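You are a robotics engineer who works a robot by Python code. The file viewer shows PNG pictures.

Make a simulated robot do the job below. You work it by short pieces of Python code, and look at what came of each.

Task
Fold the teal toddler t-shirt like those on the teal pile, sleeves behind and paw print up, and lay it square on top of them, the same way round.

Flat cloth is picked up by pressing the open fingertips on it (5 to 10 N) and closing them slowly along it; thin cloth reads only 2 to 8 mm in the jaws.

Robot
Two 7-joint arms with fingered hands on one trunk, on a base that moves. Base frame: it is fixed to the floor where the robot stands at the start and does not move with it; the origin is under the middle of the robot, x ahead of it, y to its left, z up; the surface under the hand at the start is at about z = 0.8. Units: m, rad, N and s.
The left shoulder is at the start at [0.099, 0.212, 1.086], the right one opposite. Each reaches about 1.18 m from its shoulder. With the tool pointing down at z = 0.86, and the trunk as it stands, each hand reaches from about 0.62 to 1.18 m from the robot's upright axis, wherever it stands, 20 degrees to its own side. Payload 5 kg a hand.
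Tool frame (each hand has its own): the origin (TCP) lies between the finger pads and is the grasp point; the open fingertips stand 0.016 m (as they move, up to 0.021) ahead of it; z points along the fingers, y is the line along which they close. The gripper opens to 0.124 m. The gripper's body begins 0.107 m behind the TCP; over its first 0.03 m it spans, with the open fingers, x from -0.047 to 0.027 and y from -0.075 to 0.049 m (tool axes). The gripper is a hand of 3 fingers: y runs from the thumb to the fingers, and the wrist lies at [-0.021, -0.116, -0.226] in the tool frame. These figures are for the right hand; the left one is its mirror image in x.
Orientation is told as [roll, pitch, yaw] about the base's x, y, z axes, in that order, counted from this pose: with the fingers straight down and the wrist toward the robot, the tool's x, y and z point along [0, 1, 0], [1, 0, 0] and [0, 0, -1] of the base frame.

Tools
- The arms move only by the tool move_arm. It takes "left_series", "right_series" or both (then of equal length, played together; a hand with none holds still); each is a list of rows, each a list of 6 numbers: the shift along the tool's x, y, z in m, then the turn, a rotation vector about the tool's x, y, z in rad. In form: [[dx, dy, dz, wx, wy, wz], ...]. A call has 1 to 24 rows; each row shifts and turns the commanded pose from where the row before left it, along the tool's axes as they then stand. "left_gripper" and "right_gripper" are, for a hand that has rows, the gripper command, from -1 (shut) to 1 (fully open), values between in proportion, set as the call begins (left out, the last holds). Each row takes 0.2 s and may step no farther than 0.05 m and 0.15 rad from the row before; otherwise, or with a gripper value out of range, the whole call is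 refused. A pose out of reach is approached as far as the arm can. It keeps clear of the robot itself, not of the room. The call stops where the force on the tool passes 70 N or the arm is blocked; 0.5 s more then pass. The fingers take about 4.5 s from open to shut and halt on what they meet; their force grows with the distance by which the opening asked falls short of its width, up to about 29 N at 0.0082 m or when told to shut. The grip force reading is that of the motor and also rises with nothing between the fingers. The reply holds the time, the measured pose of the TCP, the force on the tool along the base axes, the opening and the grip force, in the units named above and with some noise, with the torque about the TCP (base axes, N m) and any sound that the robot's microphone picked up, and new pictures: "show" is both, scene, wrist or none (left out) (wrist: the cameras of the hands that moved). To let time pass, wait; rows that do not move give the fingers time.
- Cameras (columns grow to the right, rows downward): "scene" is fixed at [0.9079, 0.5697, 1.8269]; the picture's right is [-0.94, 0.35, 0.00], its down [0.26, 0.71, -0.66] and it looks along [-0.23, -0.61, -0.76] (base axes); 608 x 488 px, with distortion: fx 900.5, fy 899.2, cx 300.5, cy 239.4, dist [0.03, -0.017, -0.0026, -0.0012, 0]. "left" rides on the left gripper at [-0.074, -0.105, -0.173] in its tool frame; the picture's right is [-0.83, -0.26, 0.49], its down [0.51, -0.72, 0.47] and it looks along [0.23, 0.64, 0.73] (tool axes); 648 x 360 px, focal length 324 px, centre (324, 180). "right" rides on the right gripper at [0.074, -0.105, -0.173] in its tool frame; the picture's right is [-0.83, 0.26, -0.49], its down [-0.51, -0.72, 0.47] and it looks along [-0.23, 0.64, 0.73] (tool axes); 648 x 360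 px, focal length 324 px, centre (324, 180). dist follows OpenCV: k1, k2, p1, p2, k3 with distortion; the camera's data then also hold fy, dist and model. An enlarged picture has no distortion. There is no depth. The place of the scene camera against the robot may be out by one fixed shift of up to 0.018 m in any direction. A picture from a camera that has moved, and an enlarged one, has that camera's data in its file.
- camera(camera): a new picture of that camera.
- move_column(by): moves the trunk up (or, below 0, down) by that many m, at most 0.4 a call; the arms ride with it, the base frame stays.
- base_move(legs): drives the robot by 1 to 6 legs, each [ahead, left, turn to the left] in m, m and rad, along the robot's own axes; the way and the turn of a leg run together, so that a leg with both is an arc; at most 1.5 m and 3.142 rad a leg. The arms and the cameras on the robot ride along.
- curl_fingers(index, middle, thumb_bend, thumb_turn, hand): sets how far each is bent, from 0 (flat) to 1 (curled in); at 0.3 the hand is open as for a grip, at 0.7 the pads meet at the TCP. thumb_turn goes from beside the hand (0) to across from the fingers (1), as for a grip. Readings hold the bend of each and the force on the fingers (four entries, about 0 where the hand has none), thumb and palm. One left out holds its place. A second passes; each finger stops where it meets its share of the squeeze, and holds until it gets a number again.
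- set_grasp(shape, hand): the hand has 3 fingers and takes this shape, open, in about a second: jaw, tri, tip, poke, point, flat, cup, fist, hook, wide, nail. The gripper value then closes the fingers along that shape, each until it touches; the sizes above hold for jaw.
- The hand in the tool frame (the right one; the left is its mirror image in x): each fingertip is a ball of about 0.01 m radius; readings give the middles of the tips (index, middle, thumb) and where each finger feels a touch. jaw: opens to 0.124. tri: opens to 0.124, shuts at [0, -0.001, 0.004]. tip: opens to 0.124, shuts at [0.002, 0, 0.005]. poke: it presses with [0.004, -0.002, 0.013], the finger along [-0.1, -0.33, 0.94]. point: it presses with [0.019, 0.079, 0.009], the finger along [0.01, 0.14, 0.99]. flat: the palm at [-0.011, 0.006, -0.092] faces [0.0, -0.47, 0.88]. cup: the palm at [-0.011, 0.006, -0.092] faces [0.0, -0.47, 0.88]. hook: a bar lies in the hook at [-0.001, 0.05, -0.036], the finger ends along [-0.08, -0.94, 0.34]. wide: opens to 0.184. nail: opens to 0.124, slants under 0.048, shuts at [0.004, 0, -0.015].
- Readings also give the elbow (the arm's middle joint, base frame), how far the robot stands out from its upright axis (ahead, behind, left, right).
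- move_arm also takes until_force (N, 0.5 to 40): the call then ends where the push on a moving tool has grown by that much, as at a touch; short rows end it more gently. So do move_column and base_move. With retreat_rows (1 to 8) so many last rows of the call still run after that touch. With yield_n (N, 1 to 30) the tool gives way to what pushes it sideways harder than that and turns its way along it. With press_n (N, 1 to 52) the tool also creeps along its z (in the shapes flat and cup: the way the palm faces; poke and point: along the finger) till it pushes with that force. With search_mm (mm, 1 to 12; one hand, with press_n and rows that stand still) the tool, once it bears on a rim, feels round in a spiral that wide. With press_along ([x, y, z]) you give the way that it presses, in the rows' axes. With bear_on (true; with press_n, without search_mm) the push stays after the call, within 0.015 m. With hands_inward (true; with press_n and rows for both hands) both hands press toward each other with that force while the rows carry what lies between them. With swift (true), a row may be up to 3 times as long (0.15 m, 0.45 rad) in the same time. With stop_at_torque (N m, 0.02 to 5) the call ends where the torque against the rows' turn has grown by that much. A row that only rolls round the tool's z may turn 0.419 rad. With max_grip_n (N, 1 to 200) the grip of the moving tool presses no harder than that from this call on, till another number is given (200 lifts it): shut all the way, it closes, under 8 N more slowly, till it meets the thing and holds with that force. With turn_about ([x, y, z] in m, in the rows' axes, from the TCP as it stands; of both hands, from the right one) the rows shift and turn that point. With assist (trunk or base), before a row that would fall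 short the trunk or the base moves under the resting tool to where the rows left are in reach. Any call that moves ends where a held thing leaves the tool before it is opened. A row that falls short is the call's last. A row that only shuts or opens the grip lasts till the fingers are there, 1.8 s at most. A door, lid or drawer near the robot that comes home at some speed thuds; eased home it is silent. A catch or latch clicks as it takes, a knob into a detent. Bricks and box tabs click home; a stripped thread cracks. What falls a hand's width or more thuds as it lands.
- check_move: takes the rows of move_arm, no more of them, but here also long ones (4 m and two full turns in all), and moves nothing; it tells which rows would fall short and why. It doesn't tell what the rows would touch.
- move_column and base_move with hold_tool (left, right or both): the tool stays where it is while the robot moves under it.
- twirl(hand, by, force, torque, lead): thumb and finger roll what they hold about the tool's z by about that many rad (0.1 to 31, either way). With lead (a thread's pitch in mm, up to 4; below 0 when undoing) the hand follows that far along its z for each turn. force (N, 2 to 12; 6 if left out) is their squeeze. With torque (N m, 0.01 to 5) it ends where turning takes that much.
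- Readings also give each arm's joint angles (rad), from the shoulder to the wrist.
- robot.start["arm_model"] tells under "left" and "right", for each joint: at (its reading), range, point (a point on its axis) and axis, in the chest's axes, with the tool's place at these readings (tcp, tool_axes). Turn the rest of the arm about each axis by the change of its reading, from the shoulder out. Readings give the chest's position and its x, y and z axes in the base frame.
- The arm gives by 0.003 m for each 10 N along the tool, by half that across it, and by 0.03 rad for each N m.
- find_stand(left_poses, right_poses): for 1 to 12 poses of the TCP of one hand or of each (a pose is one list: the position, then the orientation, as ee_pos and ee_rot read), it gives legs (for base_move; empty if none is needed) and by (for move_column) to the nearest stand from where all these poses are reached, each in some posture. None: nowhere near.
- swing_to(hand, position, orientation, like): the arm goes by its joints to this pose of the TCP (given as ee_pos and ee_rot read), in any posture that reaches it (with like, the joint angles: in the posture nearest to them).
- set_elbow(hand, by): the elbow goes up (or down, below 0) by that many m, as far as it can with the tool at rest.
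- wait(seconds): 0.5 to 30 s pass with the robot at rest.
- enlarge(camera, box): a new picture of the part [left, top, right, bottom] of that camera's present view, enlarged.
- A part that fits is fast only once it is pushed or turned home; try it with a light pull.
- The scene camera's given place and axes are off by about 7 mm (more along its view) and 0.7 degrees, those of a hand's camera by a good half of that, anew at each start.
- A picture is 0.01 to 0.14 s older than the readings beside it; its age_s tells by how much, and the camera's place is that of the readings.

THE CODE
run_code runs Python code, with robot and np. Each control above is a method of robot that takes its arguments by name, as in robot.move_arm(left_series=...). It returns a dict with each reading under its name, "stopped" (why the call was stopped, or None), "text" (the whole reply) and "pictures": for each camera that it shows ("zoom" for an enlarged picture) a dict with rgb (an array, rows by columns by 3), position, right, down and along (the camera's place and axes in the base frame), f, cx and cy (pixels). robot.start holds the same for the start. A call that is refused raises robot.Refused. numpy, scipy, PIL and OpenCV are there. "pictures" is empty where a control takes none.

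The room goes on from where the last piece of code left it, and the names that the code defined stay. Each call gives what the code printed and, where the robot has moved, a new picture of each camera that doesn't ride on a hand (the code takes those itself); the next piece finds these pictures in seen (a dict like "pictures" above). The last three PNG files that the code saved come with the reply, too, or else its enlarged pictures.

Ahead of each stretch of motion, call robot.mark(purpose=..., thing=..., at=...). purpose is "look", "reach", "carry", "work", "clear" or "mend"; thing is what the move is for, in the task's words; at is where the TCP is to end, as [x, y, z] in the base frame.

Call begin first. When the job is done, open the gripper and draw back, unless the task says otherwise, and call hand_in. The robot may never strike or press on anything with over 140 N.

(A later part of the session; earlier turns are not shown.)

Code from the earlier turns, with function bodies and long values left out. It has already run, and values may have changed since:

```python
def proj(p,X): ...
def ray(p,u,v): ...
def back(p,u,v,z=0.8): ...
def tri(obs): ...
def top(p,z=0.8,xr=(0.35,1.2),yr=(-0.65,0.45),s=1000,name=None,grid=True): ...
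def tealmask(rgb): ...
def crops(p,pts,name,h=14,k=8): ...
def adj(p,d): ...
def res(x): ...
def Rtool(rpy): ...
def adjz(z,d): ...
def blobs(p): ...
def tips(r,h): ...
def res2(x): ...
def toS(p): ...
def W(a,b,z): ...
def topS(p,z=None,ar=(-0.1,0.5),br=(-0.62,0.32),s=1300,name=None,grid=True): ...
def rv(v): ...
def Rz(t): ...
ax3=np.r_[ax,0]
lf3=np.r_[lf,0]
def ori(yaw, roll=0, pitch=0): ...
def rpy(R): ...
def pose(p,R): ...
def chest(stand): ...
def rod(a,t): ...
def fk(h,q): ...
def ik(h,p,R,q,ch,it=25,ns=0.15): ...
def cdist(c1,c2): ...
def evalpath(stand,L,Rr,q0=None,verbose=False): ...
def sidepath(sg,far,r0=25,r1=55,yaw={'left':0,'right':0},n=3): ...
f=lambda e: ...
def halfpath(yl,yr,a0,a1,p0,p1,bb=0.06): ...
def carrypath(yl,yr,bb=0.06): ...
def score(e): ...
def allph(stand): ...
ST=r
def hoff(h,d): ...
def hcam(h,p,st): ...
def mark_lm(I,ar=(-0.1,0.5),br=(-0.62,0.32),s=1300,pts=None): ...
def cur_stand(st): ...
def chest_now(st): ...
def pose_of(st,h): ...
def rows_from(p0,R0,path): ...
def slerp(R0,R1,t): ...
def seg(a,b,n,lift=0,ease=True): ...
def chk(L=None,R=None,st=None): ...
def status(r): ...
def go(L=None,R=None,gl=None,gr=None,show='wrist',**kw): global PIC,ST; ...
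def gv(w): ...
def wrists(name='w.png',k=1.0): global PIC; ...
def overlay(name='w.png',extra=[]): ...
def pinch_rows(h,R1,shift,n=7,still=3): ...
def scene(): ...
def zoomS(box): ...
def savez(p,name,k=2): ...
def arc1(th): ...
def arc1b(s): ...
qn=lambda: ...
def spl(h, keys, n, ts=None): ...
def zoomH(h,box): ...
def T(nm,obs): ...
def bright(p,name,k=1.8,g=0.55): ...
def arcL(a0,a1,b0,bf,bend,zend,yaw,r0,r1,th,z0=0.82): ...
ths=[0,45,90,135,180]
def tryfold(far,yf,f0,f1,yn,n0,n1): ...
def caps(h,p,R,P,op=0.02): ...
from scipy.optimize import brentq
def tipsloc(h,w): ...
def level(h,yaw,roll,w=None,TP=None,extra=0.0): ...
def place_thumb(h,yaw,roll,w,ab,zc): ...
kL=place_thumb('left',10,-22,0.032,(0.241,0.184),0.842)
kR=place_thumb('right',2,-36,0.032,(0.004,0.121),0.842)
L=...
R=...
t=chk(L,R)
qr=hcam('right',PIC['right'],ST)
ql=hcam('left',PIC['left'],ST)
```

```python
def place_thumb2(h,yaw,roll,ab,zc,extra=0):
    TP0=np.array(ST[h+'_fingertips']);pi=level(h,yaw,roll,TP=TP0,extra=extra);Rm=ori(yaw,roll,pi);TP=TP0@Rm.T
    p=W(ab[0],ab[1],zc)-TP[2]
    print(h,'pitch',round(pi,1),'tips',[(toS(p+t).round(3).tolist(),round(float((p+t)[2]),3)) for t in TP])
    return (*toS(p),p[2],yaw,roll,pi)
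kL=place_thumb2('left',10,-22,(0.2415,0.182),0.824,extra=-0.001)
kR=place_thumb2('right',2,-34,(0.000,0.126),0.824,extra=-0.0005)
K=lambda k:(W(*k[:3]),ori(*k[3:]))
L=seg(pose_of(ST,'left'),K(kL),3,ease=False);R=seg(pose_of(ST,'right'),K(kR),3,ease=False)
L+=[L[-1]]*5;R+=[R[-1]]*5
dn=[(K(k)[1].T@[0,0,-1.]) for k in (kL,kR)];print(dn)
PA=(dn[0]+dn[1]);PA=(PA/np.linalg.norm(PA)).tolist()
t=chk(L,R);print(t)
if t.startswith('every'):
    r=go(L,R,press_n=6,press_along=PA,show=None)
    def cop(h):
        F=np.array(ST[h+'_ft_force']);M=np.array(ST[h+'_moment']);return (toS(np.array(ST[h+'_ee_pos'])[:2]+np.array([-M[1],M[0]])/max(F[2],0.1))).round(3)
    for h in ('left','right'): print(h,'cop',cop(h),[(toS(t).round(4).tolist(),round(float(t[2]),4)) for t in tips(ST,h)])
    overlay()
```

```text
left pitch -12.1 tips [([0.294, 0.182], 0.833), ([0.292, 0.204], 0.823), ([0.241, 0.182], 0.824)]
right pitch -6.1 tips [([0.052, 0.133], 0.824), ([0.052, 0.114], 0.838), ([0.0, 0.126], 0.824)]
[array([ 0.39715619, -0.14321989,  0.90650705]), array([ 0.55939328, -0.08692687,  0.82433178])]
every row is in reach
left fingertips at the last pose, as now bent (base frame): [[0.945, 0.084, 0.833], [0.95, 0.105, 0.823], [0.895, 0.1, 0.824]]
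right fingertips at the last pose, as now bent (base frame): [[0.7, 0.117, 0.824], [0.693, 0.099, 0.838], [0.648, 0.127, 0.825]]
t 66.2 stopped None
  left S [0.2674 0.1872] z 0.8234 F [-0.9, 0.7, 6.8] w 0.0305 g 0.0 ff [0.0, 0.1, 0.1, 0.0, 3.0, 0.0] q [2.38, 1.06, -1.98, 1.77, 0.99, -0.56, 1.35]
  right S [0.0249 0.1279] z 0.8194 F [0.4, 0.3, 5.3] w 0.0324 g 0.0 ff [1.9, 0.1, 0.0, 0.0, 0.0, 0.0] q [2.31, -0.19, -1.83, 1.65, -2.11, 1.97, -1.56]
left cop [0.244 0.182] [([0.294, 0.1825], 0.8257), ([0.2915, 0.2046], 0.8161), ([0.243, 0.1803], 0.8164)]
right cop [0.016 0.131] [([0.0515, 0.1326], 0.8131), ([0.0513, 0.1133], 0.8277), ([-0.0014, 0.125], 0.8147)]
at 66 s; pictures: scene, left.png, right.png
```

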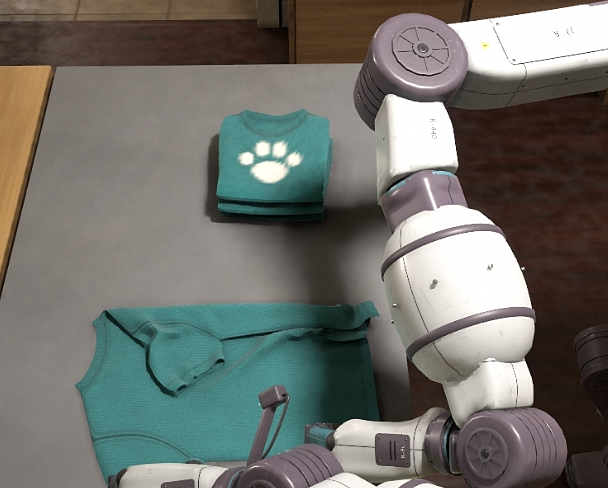

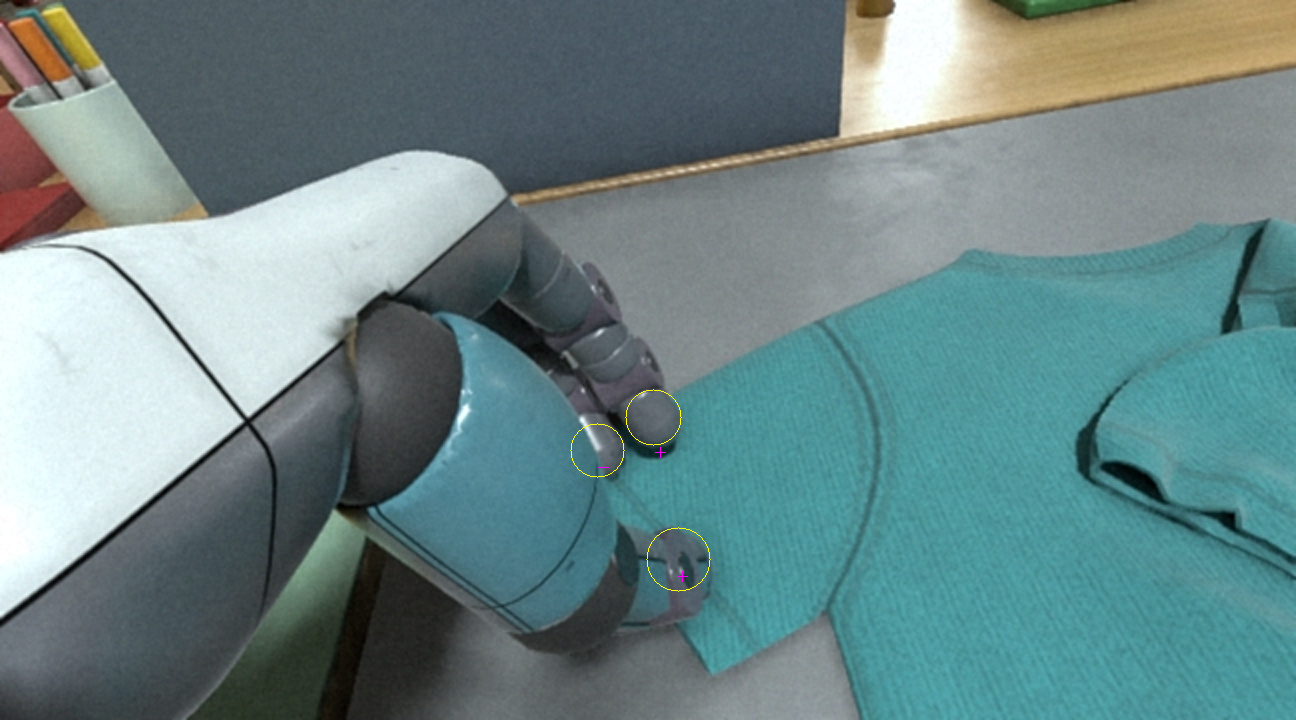

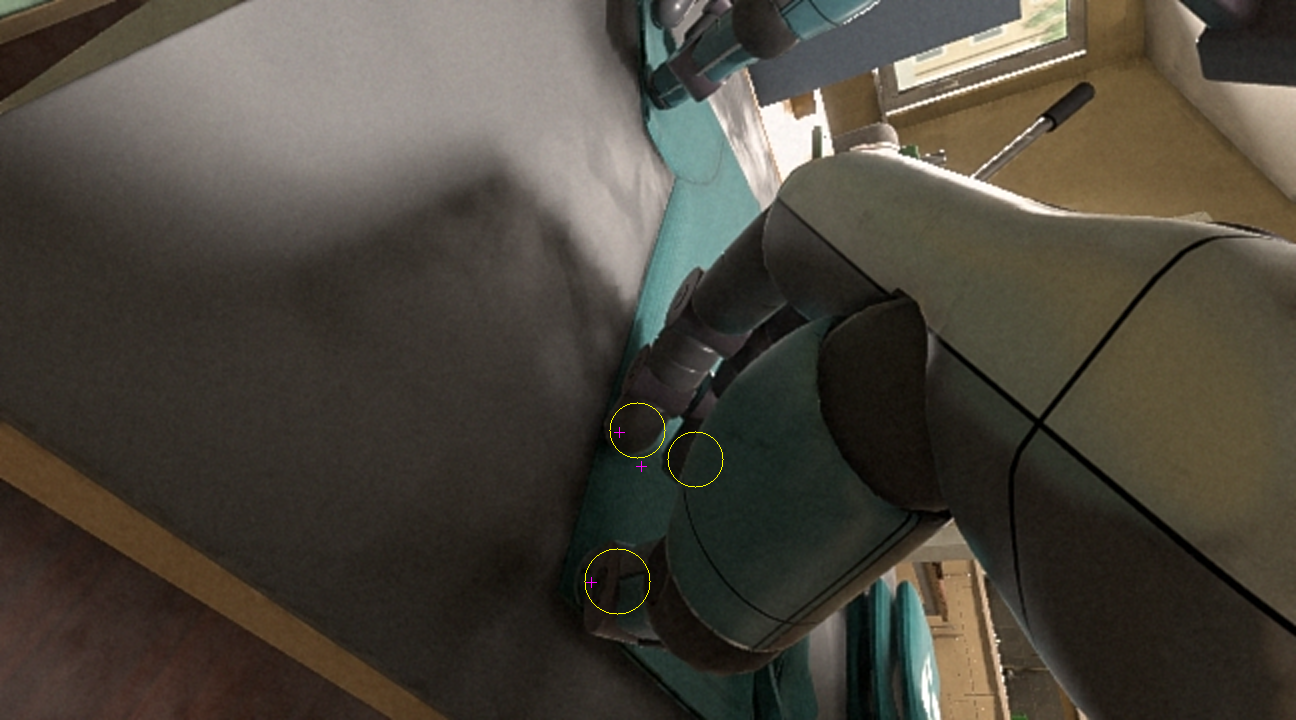

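```python
robot.mark(purpose='work',thing='teal toddler t-shirt (pinch left sleeve and hem corner)',at=W(0.263,0.186,0.822).tolist())
pl=pose_of(ST,'left')[0];pr=pose_of(ST,'right')[0]
L=[(pl,ori(10,-22,-9.8))]*3;R=[(pr,ori(2,-34,-6.1))]*3
r=go(L,R,press_n=6.5,press_along=PA,show=None)
for h in ('left','right'): print(h,'cop',cop(h))
pl=pose_of(ST,'left')[0];pr=pose_of(ST,'right')[0]
n=6;L=[];R=[]
for i in range(1,n+1):
    s=i/n
    L.append((pl-0.005*s*(ax3*0.9+lf3*0.4),ori(10,-22,-9.8-6*s*s)));R.append((pr+0.012*s*ax3,ori(2,-34,-6.1-4*s*s)))
L+=[L[-1]]*2;R+=[R[-1]]*2
r=go(L,R,-1,-1,press_n=6.5,press_along=PA,show=None)
print(r['left_fingertips'],r['right_fingertips'])
Zh=zoomH('left',[220,120,520,360]);bright(Zh,'a.png',1.6,0.7)
Zs=zoomH('right',[200,0,420,360]);bright(Zs,'b.png',1.6,0.6)
```

```text
t 67.3 stopped None
  left S [0.2673 0.187 ] z 0.8228 F [0.4, -0.2, 5.8] w 0.0319 g 0.1 ff [0.1, 0.0, 0.0, 0.0, 1.1, 0.0] q [2.4, 1.05, -2.0, 1.75, 1.06, -0.57, 1.31]
  right S [0.025  0.1275] z 0.8199 F [0.4, -0.8, 5.8] w 0.0321 g 0.1 ff [2.1, 0.1, 0.0, 0.1, 0.2, 0.0] q [2.31, -0.19, -1.83, 1.65, -2.1, 1.97, -1.57]
left cop [0.255 0.19 ]
right cop [0.022 0.125]
t 69.4 stopped None
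  left S [0.2635 0.1851] z 0.8207 F [0.6, -0.8, 5.8] w 0.0 g 28.7 ff [0.0, 0.1, 0.1, 0.0, 0.0, 0.1] q [2.33, 1.09, -1.94, 1.8, 0.83, -0.53, 1.45]
  right S [0.0372 0.1271] z 0.8195 F [1.9, -0.8, 6.5] w 0.0 g 25.1 ff [4.7, 0.1, 0.0, 0.0, 0.0, 0.0] q [2.33, -0.2, -1.86, 1.64, -2.15, 1.97, -1.54]
[[-0.0134, 0.0006, 0.0037], [0.0145, 0.0151, 0.0029], [0.001, -0.0025, 0.0031]] [[0.0081, 0.0058, 0.0058], [-0.0157, 0.002, 0.0047], [-0.0007, -0.0084, 0.0047]]
at 70 s; pictures: scene, a.png, b.png
```

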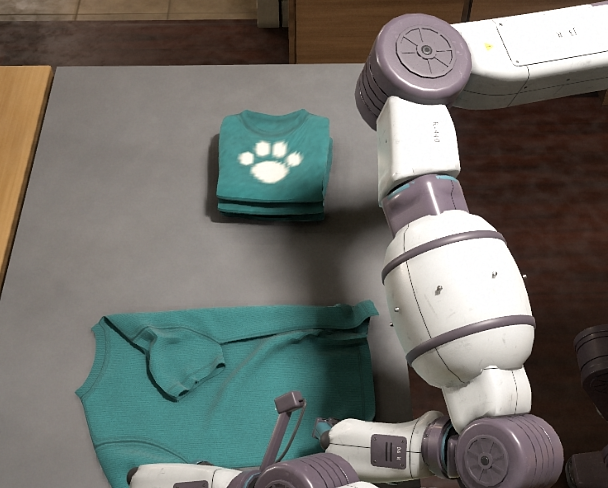

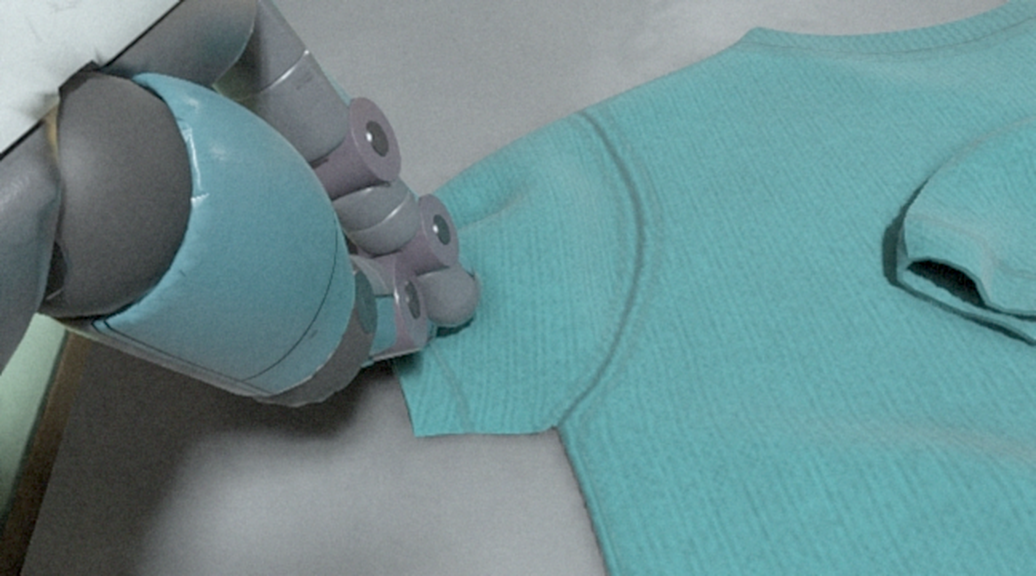

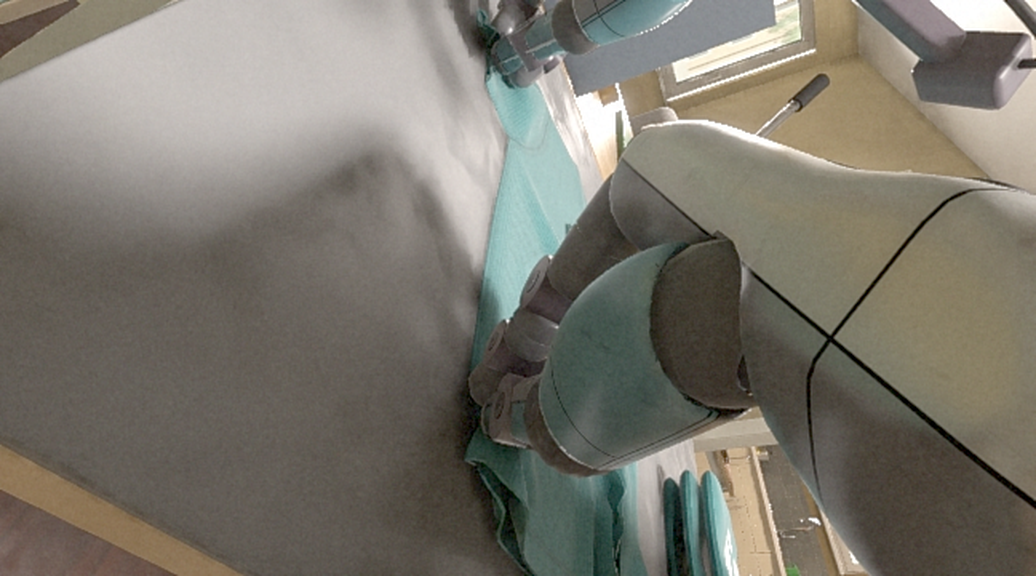

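```python
robot.mark(purpose='work',thing='teal toddler t-shirt (fold left side in)',at=W(0.26,-0.035,0.845).tolist())
L=spl('left',[(0.2635,0.185,0.8215,10,-22,-15.5),(0.263,0.181,0.845,9,-12,-13),(0.262,0.168,0.872,8,0,-10)],5)
R=spl('right',[(0.037,0.127,0.82,2,-34,-10),(0.037,0.125,0.833,2,-20,-8),(0.037,0.119,0.845,2,-2,-6)],5)
r=go(L,R,show=None)
Zh=zoomH('left',[220,120,520,360]);bright(Zh,'a.png',1.6,0.7)
Zs=zoomH('right',[150,0,420,360]);bright(Zs,'b.png',1.6,0.6)
```

```text
t 72.3 stopped None
  left S [0.2628 0.1671] z 0.8675 F [0.0, 0.2, 0.1] w 0.0 g 13.5 ff [0.0, 0.0, 0.0, 0.0, 0.0, 0.0] q [2.49, 0.93, -1.99, 1.84, 0.9, -0.99, 1.33]
  right S [0.0373 0.1186] z 0.8425 F [0.3, 0.1, 0.3] w 0.0 g 3.7 ff [0.1, 0.1, 0.1, 0.0, 0.0, 0.1] q [2.26, 0.12, -1.68, 1.95, -2.28, 1.67, -1.34]
at 73 s; pictures: scene, a.png, b.png
```

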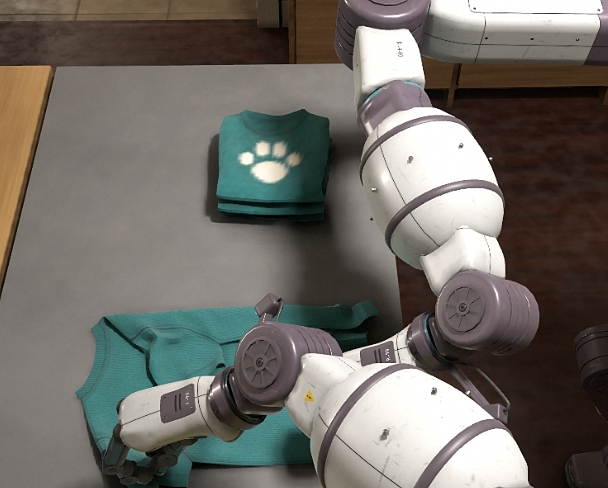

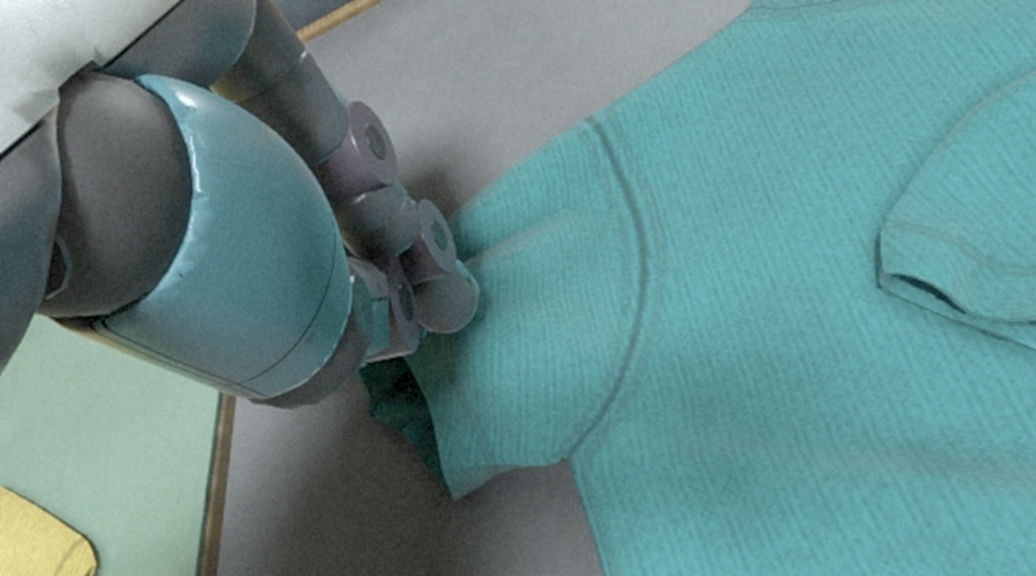

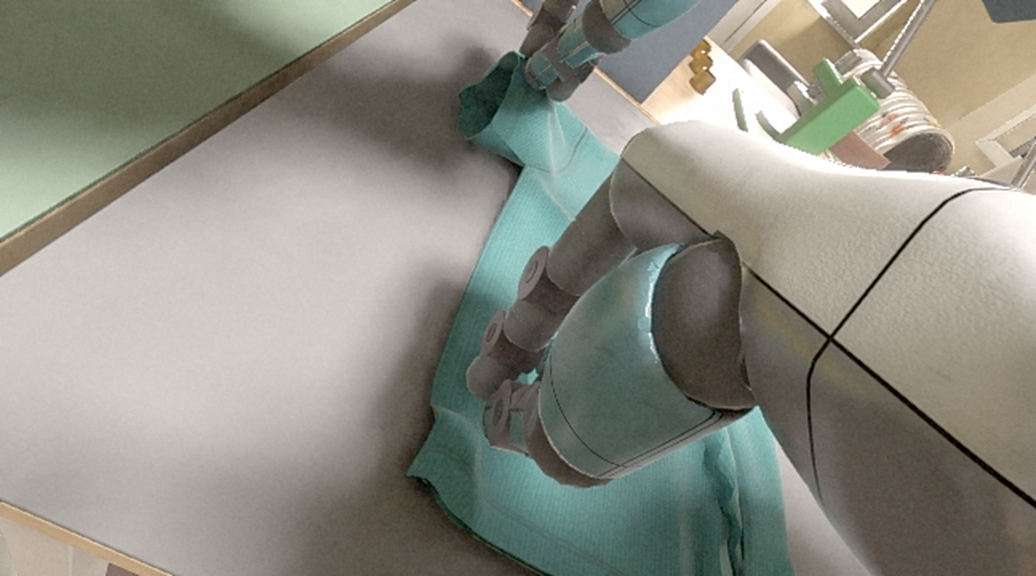

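```python
for zz in (0.805,0.81):
    print(zz,[toS(back(Zs,u/1.6,v/1.6,zz)).round(4).tolist() for u,v in [(408,476),(433,405),(450,325),(470,270),(440,500),(540,560),(520,168)]])
topS(Zs,z=0.806,ar=(-0.05,0.15),br=(0.0,0.2),s=4000,name='a.png')
print(ST['right_fingertips'],ST['left_fingertips'])
r=robot.camera(camera='right');print(r.get('left_gripper_force'),r.get('right_gripper_force'))
```

```text
0.805 [[0.0066, 0.1376], [0.0399, 0.1395], [0.084, 0.1476], [0.1253, 0.1503], [0.0041, 0.1215], [0.0016, 0.0704], [0.2434, 0.149]]
0.81 [[0.0043, 0.1389], [0.0368, 0.1409], [0.0797, 0.1487], [0.12, 0.1514], [0.0019, 0.1233], [-0.0006, 0.0735], [0.2351, 0.1501]]
[[0.0087, 0.0072, 0.0045], [-0.0164, 0.0072, 0.0048], [-0.0021, -0.0057, 0.0027]] [[-0.0091, -0.0034, 0.0028], [0.015, 0.0158, 0.0044], [0.0056, 0.0011, 0.0014]]
None None
at 73 s; pictures: a.png
```

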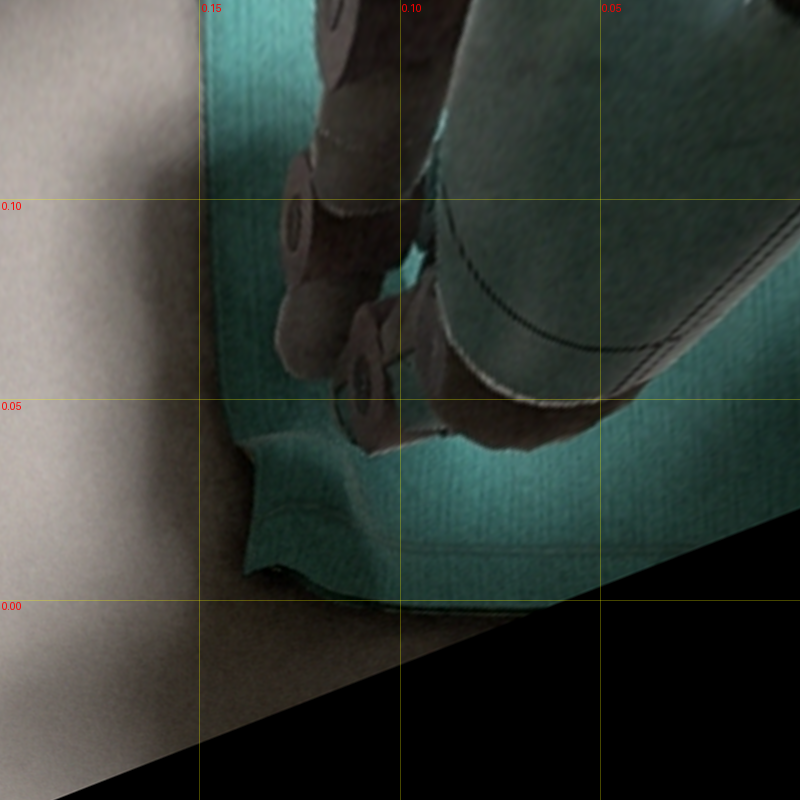

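```python
robot.mark(purpose='mend',thing='teal toddler t-shirt (repinch left hem corner)',at=W(0.05,0.131,0.819).tolist())
k0=place_thumb('right',2,-17,0.042,(0.0085,0.131),0.830)
R=seg(pose_of(ST,'right'),K(k0),8)
r=go(None,R,gr=gv(0.042),show=None)
kR=place_thumb2('right',2,-17,(0.0085,0.131),0.820,extra=-0.0008)
R=seg(pose_of(ST,'right'),K(kR),2,ease=False);R+=[R[-1]]*4
PA=(K(kR)[1].T@[0,0,-1.]).tolist()
r=go(None,R,press_n=8,press_along=PA,show=None)
h='right';print(h,'cop',cop(h),[(toS(t).round(4).tolist(),round(float(t[2]),4)) for t in tips(ST,h)])
Zs=zoomH('right',[150,100,420,360]);bright(Zs,'b.png',1.6,0.6)
```

```text
right pitch -4.3 tips [([0.07, 0.14], 0.83), ([0.071, 0.117], 0.838), ([0.009, 0.131], 0.83)]
t 75.2 stopped None
  left S [0.2627 0.1672] z 0.8675 F [-0.1, -0.1, 0.2] w 0.0 g 13.1 ff [0.0, 0.0, 0.1, 0.0, 0.0, 0.0] q [2.49, 0.93, -1.99, 1.84, 0.9, -0.99, 1.33]
  right S [0.0397 0.1338] z 0.8351 F [-0.1, 0.0, 0.0] w 0.0421 g 0.0 ff [0.0, 0.0, 0.0, 0.0, 0.0, 0.0] q [2.28, -0.04, -1.71, 1.77, -2.18, 1.82, -1.48]
right pitch -3.6 tips [([0.072, 0.141], 0.819), ([0.071, 0.118], 0.827), ([0.009, 0.131], 0.82)]
t 76.8 stopped None
  left S [0.2617 0.167 ] z 0.8686 F [0.0, 0.1, 0.2] w 0.0 g 12.9 ff [0.0, 0.1, 0.0, 0.0, 0.0, 0.0] q [2.49, 0.93, -1.99, 1.84, 0.9, -0.99, 1.33]
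  right S [0.0395 0.1339] z 0.82 F [0.0, 0.6, 9.1] w 0.0402 g 0.1 ff [0.1, 0.1, 0.0, 0.0, 8.1, 0.0] q [2.26, -0.04, -1.72, 1.76, -2.18, 1.81, -1.48]
right cop [0.004 0.133] [([0.0714, 0.1419], 0.8144), ([0.0699, 0.1184], 0.8217), ([0.0086, 0.1315], 0.8148)]
at 77 s; pictures: scene, b.png
```

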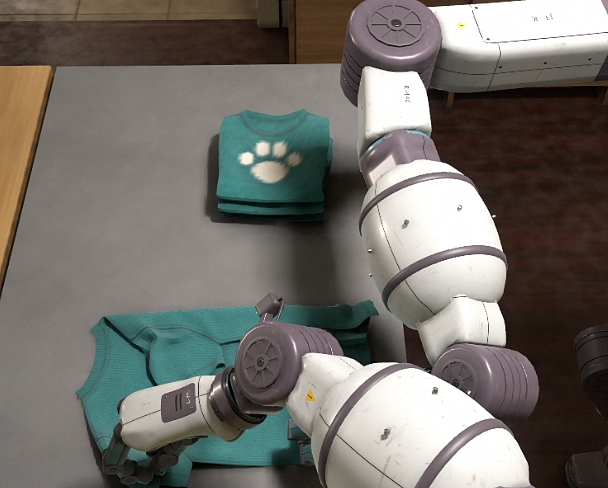

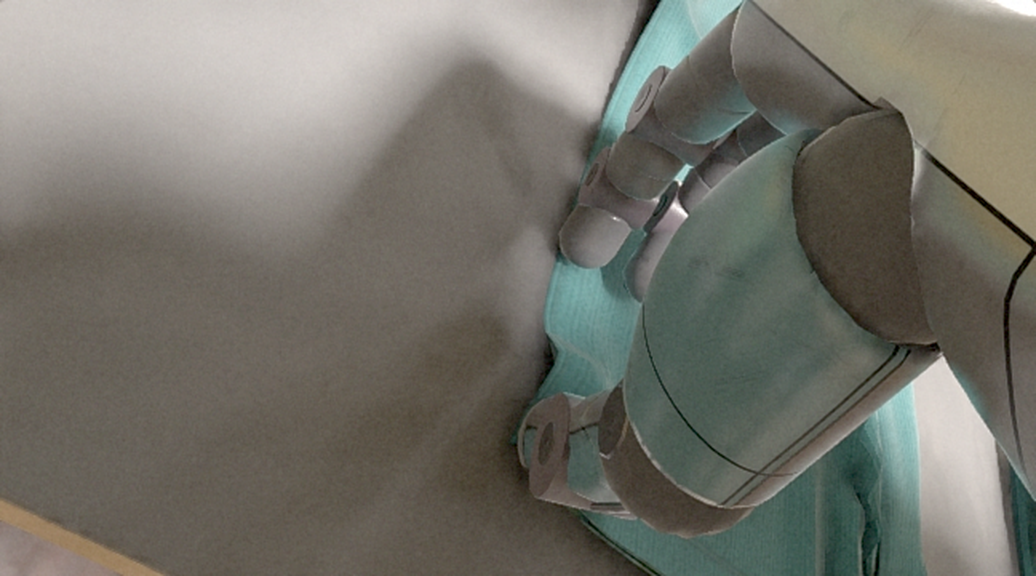

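```python
pr=pose_of(ST,'right')[0]
R=[(pr-[0,0,0.0008],ori(2,-17,-1.2))]*3
r=go(None,R,press_n=8.5,press_along=PA,show=None)
print('cop',cop(h),[(toS(t).round(4).tolist(),round(float(t[2]),4)) for t in tips(ST,h)])
c=cop(h)[0]
if 0.018<c<0.06:
    pr=pose_of(ST,'right')[0];n=7
    R=[(pr+0.013*(i/n)*ax3,ori(2,-17,-1.2-1.5*(i/n)**2)) for i in range(1,n+1)];R+=[R[-1]]*3
    r=go(None,R,gr=-1,press_n=8.5,press_along=PA,show=None)
    print(r['right_fingertips'])
    Zs=zoomH('right',[150,100,420,360]);bright(Zs,'b.png',1.6,0.6)
```

```text
t 81.1 stopped None
  left S [0.2619 0.1667] z 0.8687 F [0.2, 0.0, 0.1] w 0.0 g 13.3 ff [0.0, 0.0, 0.0, 0.0, 0.0, 0.0] q [2.49, 0.93, -1.99, 1.84, 0.9, -0.99, 1.32]
  right S [0.0412 0.1331] z 0.8205 F [0.4, 0.1, 9.7] w 0.0427 g 0.2 ff [4.9, 0.0, 0.0, 0.0, 4.1, 0.0] q [2.26, -0.04, -1.71, 1.74, -2.15, 1.8, -1.51]
cop [0.04  0.136] [([0.0723, 0.1401], 0.8139), ([0.0716, 0.1176], 0.8211), ([0.0084, 0.1337], 0.8157)]
t 83.6 stopped None
  left S [0.2619 0.1673] z 0.8684 F [0.2, 0.1, 0.1] w 0.0 g 13.2 ff [0.1, 0.0, 0.1, 0.0, 0.0, 0.1] q [2.49, 0.93, -1.99, 1.84, 0.9, -0.99, 1.32]
  right S [0.0548 0.1343] z 0.8209 F [2.6, 1.5, 7.7] w 0.0 g 28.9 ff [6.4, 0.0, 0.0, 0.0, 0.0, 0.1] q [2.26, -0.04, -1.72, 1.72, -2.18, 1.78, -1.52]
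[[0.0073, 0.0074, 0.0056], [-0.0146, 0.0045, 0.0062], [0.0011, -0.0092, 0.0038]]
at 84 s; pictures: scene, b.png
```

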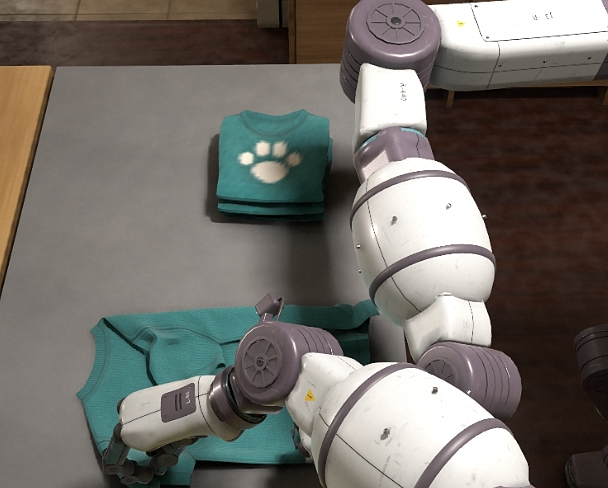

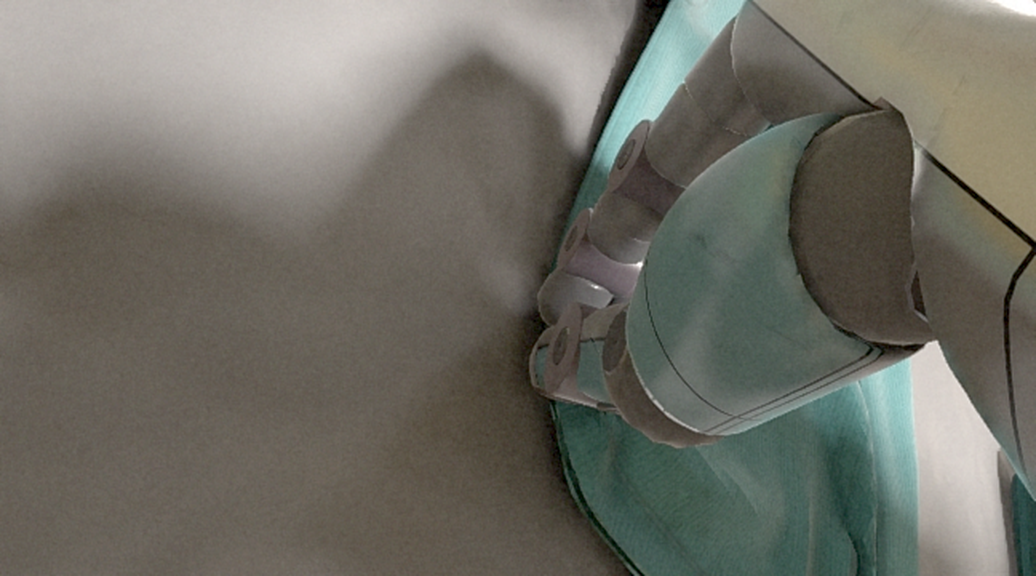

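```python
robot.mark(purpose='work',thing='teal toddler t-shirt (fold left side in)',at=W(0.255,-0.035,0.845).tolist())
L=spl('left',[(0.262,0.167,0.869,8,0,-10),(0.261,0.158,0.881,8,5,-9),(0.259,0.146,0.893,7,10,-8)],5)
R=spl('right',[(0.055,0.134,0.821,2,-17,-2.7),(0.053,0.131,0.835,2,-2,-2),(0.05,0.122,0.848,2,17,-1)],5)
r=go(L,R,show=None)
Zh=zoomH('left',[220,120,520,360]);bright(Zh,'a.png',1.6,0.7)
Zs=zoomH('right',[150,0,450,360]);bright(Zs,'b.png',1.6,0.6)
```

```text
t 86.1 stopped None
  left S [0.2594 0.1476] z 0.8922 F [0.0, 0.1, 0.0] w 0.0 g 13.0 ff [0.0, 0.0, 0.0, 0.1, 0.1, 0.0] q [2.56, 0.83, -2.01, 1.84, 0.91, -1.15, 1.29]
  right S [0.0495 0.1203] z 0.8446 F [0.1, -0.1, 0.3] w 0.0 g 12.7 ff [0.1, 0.0, 0.1, 0.0, 0.0, 0.1] q [2.13, 0.28, -1.57, 2.01, -2.35, 1.44, -1.29]
at 86 s; pictures: scene, a.png, b.png
```

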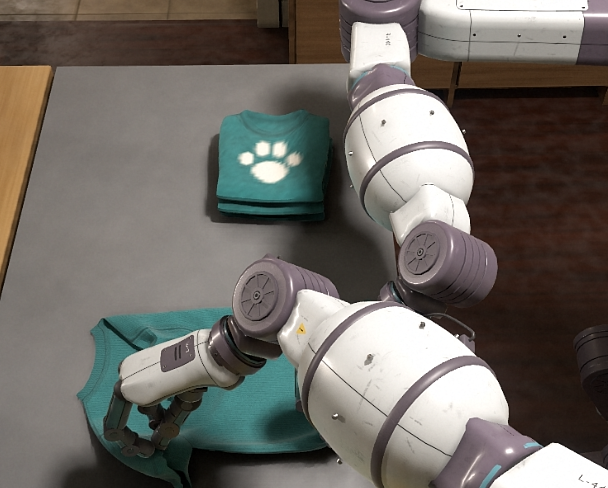

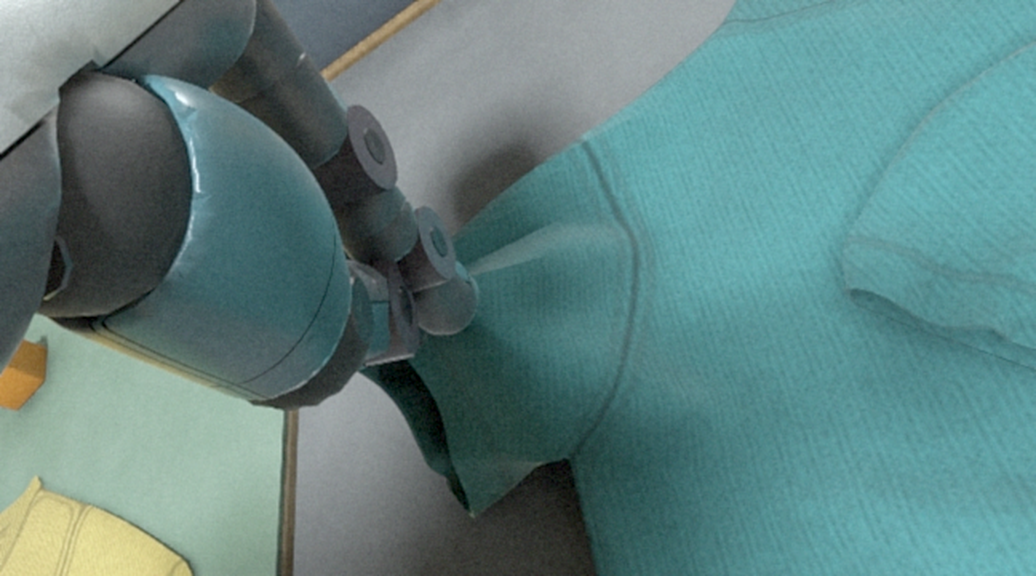

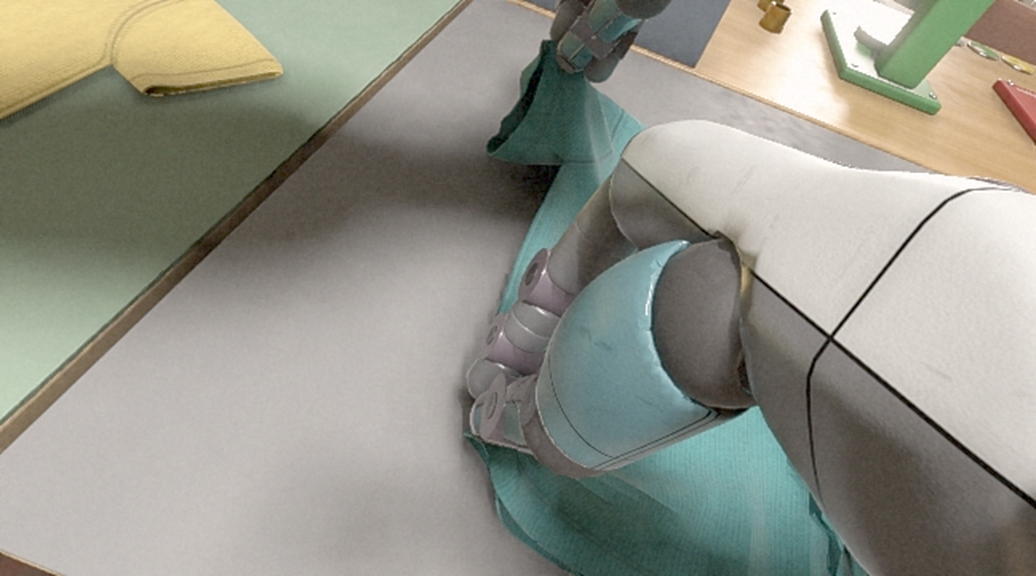

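```python
L=spl('left',[(0.259,0.147,0.893,7,10,-8),(0.257,0.112,0.912,6,25,-6),(0.255,0.073,0.917,5,38,-4),(0.255,0.025,0.89,4,47,-2),(0.256,-0.018,0.853,4,50,-2)],15,ts=[0,3.5,7,11,15])
R=spl('right',[(0.0495,0.121,0.846,2,17,-1),(0.046,0.104,0.857,2,42,0),(0.042,0.083,0.860,2,62,0),(0.039,0.064,0.851,2,68,0),(0.037,0.049,0.838,2,68,0)],15,ts=[0,3.5,7,11,15])
t=chk(L,R);print(t)
if t.startswith('every'):
    r=go(L,R,show=None)
    print(toS(r['right_elbow']),r['right_elbow'][2])
    wrists()
    Z=zoomS([50,220,420,470]);savez(Z,'a.png')
    topS(Z,z=0.812,ar=(-0.05,0.45),br=(-0.2,0.2),s=2000,name='c.png')
```

```text
every row is in reach
left fingertips at the last pose, as now bent (base frame): [[0.84, -0.095, 0.844], [0.861, -0.084, 0.864], [0.844, -0.088, 0.857]]
right fingertips at the last pose, as now bent (base frame): [[0.666, 0.048, 0.845], [0.661, 0.041, 0.822], [0.653, 0.049, 0.837]]
t 89.7 stopped None
  left S [ 0.2553 -0.018 ] z 0.8531 F [0.2, 0.2, 0.1] w 0.0008 g 2.9 ff [0.1, 0.0, 0.0, 0.0, 0.0, 0.2] q [2.5, 0.19, -2.15, 1.57, 0.96, -1.67, 1.18]
  right S [0.0376 0.0491] z 0.8379 F [0.4, -0.3, 0.7] w 0.0 g 13.3 ff [0.0, 0.1, 0.1, 0.0, 0.0, 0.0] q [1.34, 0.64, -1.07, 2.2, -2.81, 0.7, -1.21]
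[-0.21897554 -0.57519612] 0.7899
at 90 s; pictures: scene, w.png, a.png, c.png
```

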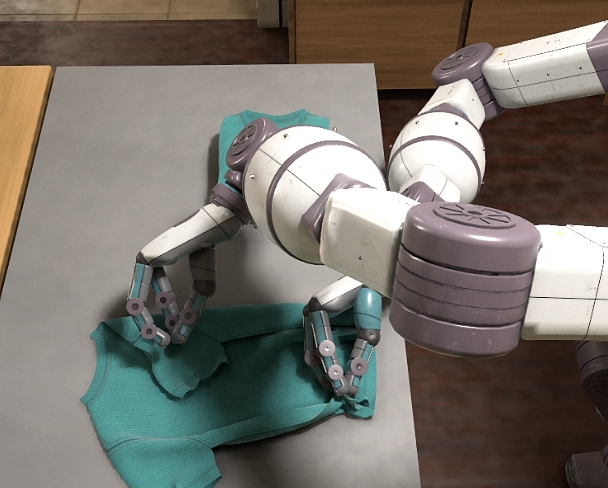

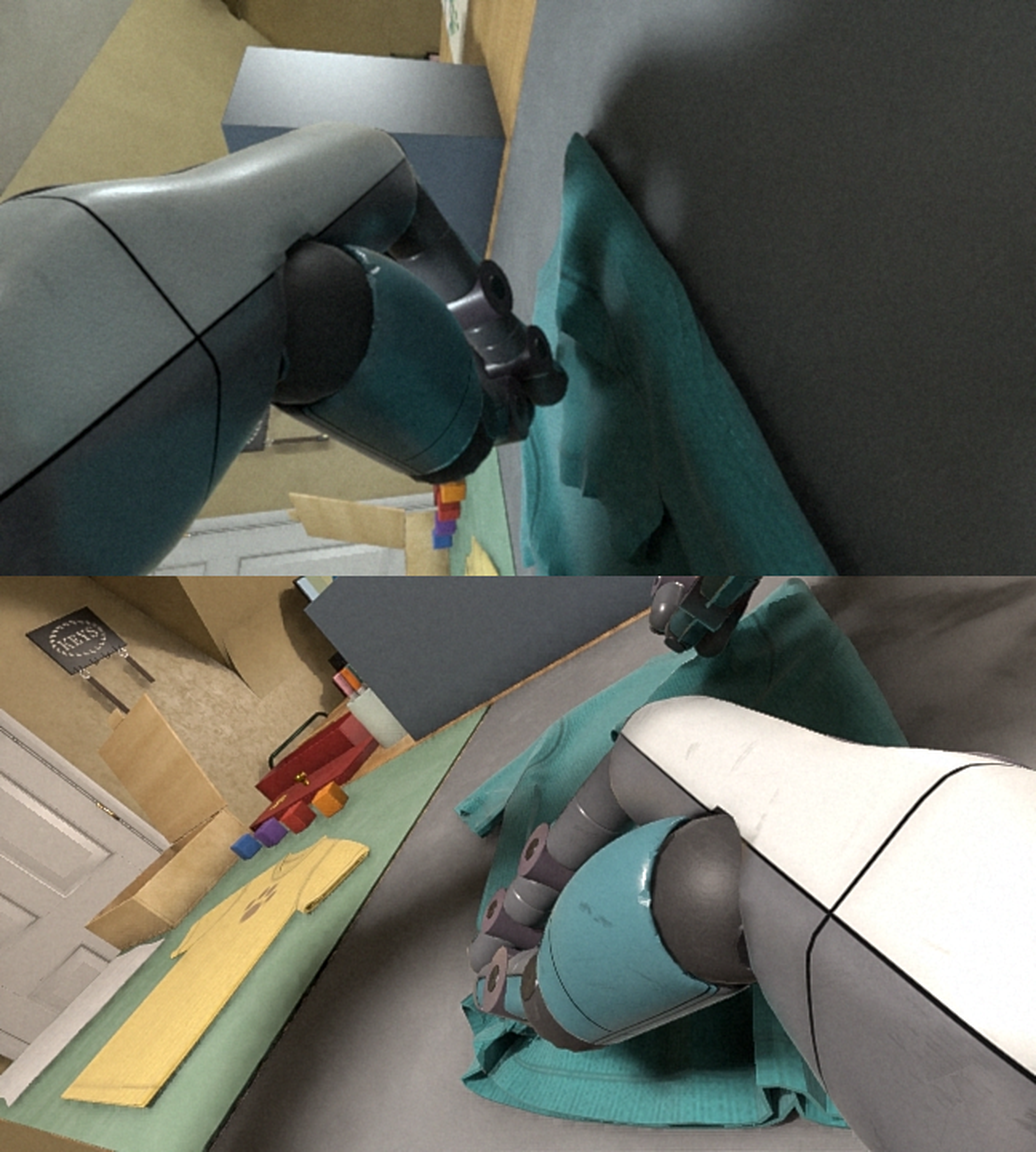

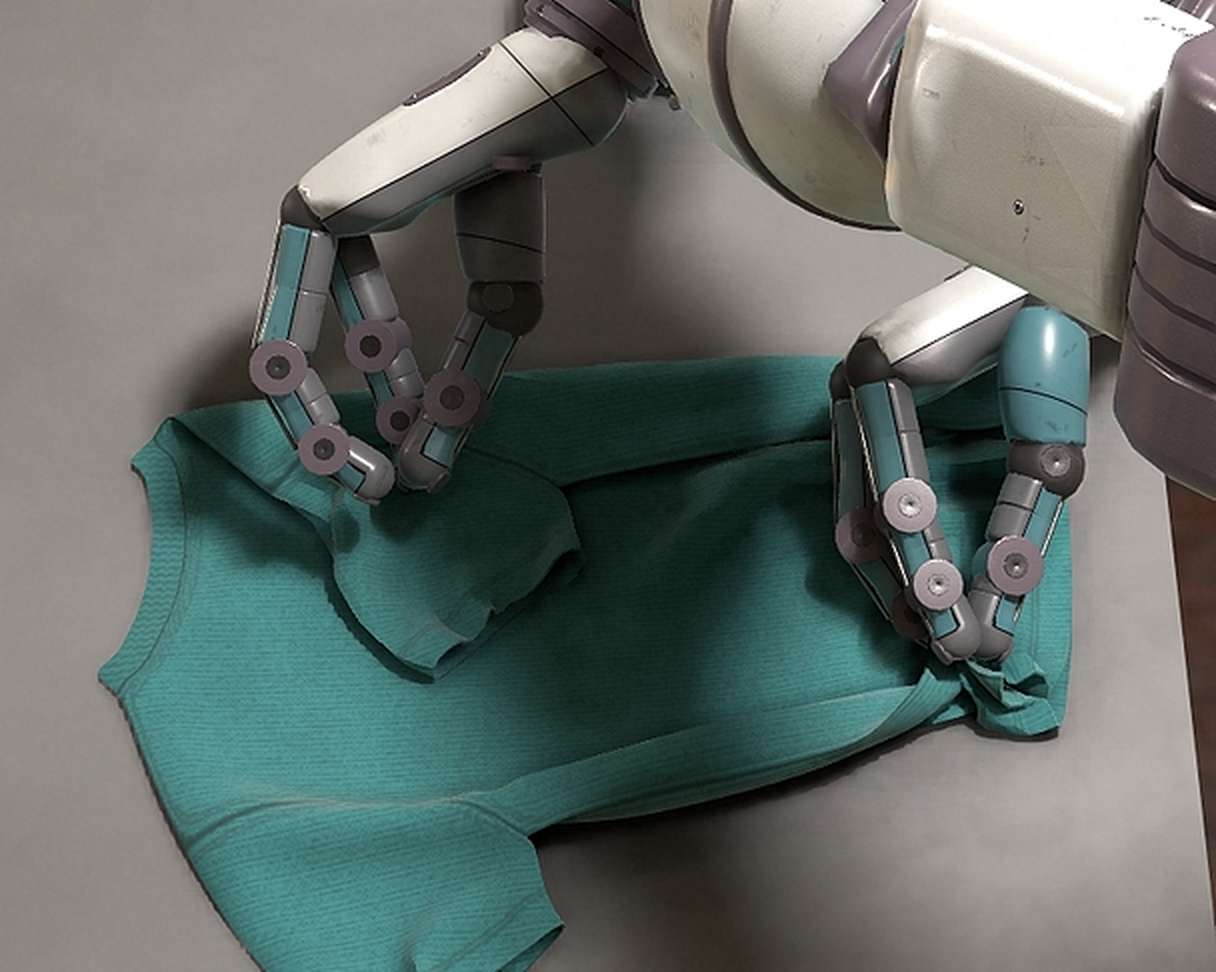

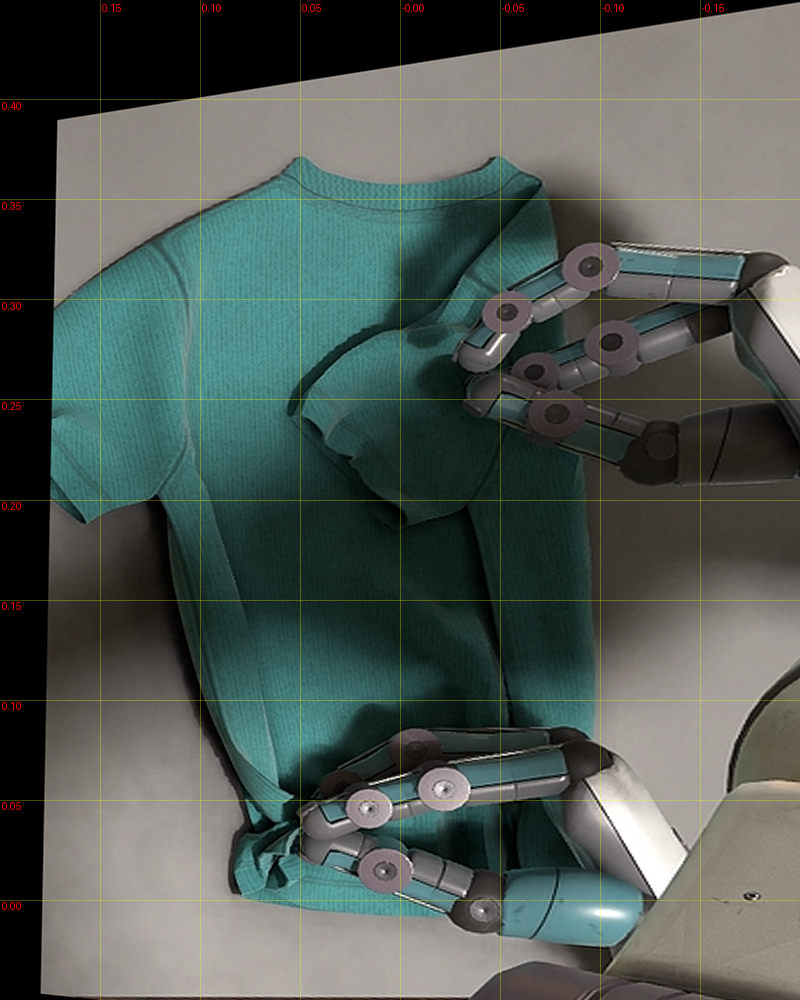

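```python
robot.mark(purpose='mend',thing='teal toddler t-shirt (repinch left sleeve)',at=W(0.24,0.18,0.82).tolist())
L=spl('left',[(0.255,-0.018,0.853,4,50,-2),(0.25,0.04,0.895,8,35,-2),(0.243,0.13,0.89,16,12,-1),(0.24,0.178,0.858,22,0,-0.6)],12)
t=chk(L,None);print(t)
if t.startswith('every'):
    r=go(L,None,gl=gv(0.044),show=None)
    overlay()
    topS(hcam('left',PIC['left'],ST),z=0.808,ar=(0.12,0.42),br=(-0.1,0.3),s=2500,name='c.png')
```

```text
every row is in reach
left fingertips at the last pose, as now bent (base frame): [[0.892, 0.087, 0.855], [0.909, 0.115, 0.854], [0.889, 0.103, 0.859]]
t 92.7 stopped None
  left S [0.2404 0.178 ] z 0.858 F [0.0, -0.2, 0.1] w 0.0432 g 0.0 ff [0.1, 0.0, 0.1, 0.0, 0.1, 0.0] q [2.48, 0.89, -1.95, 1.81, 1.04, -1.21, 1.43]
  right S [0.0372 0.0493] z 0.8377 F [0.1, -0.5, 0.9] w 0.0 g 13.3 ff [0.1, 0.1, 0.0, 0.1, 0.1, 0.0] q [1.34, 0.64, -1.07, 2.2, -2.81, 0.7, -1.21]
at 93 s; pictures: scene, left.png, right.png, c.png
```

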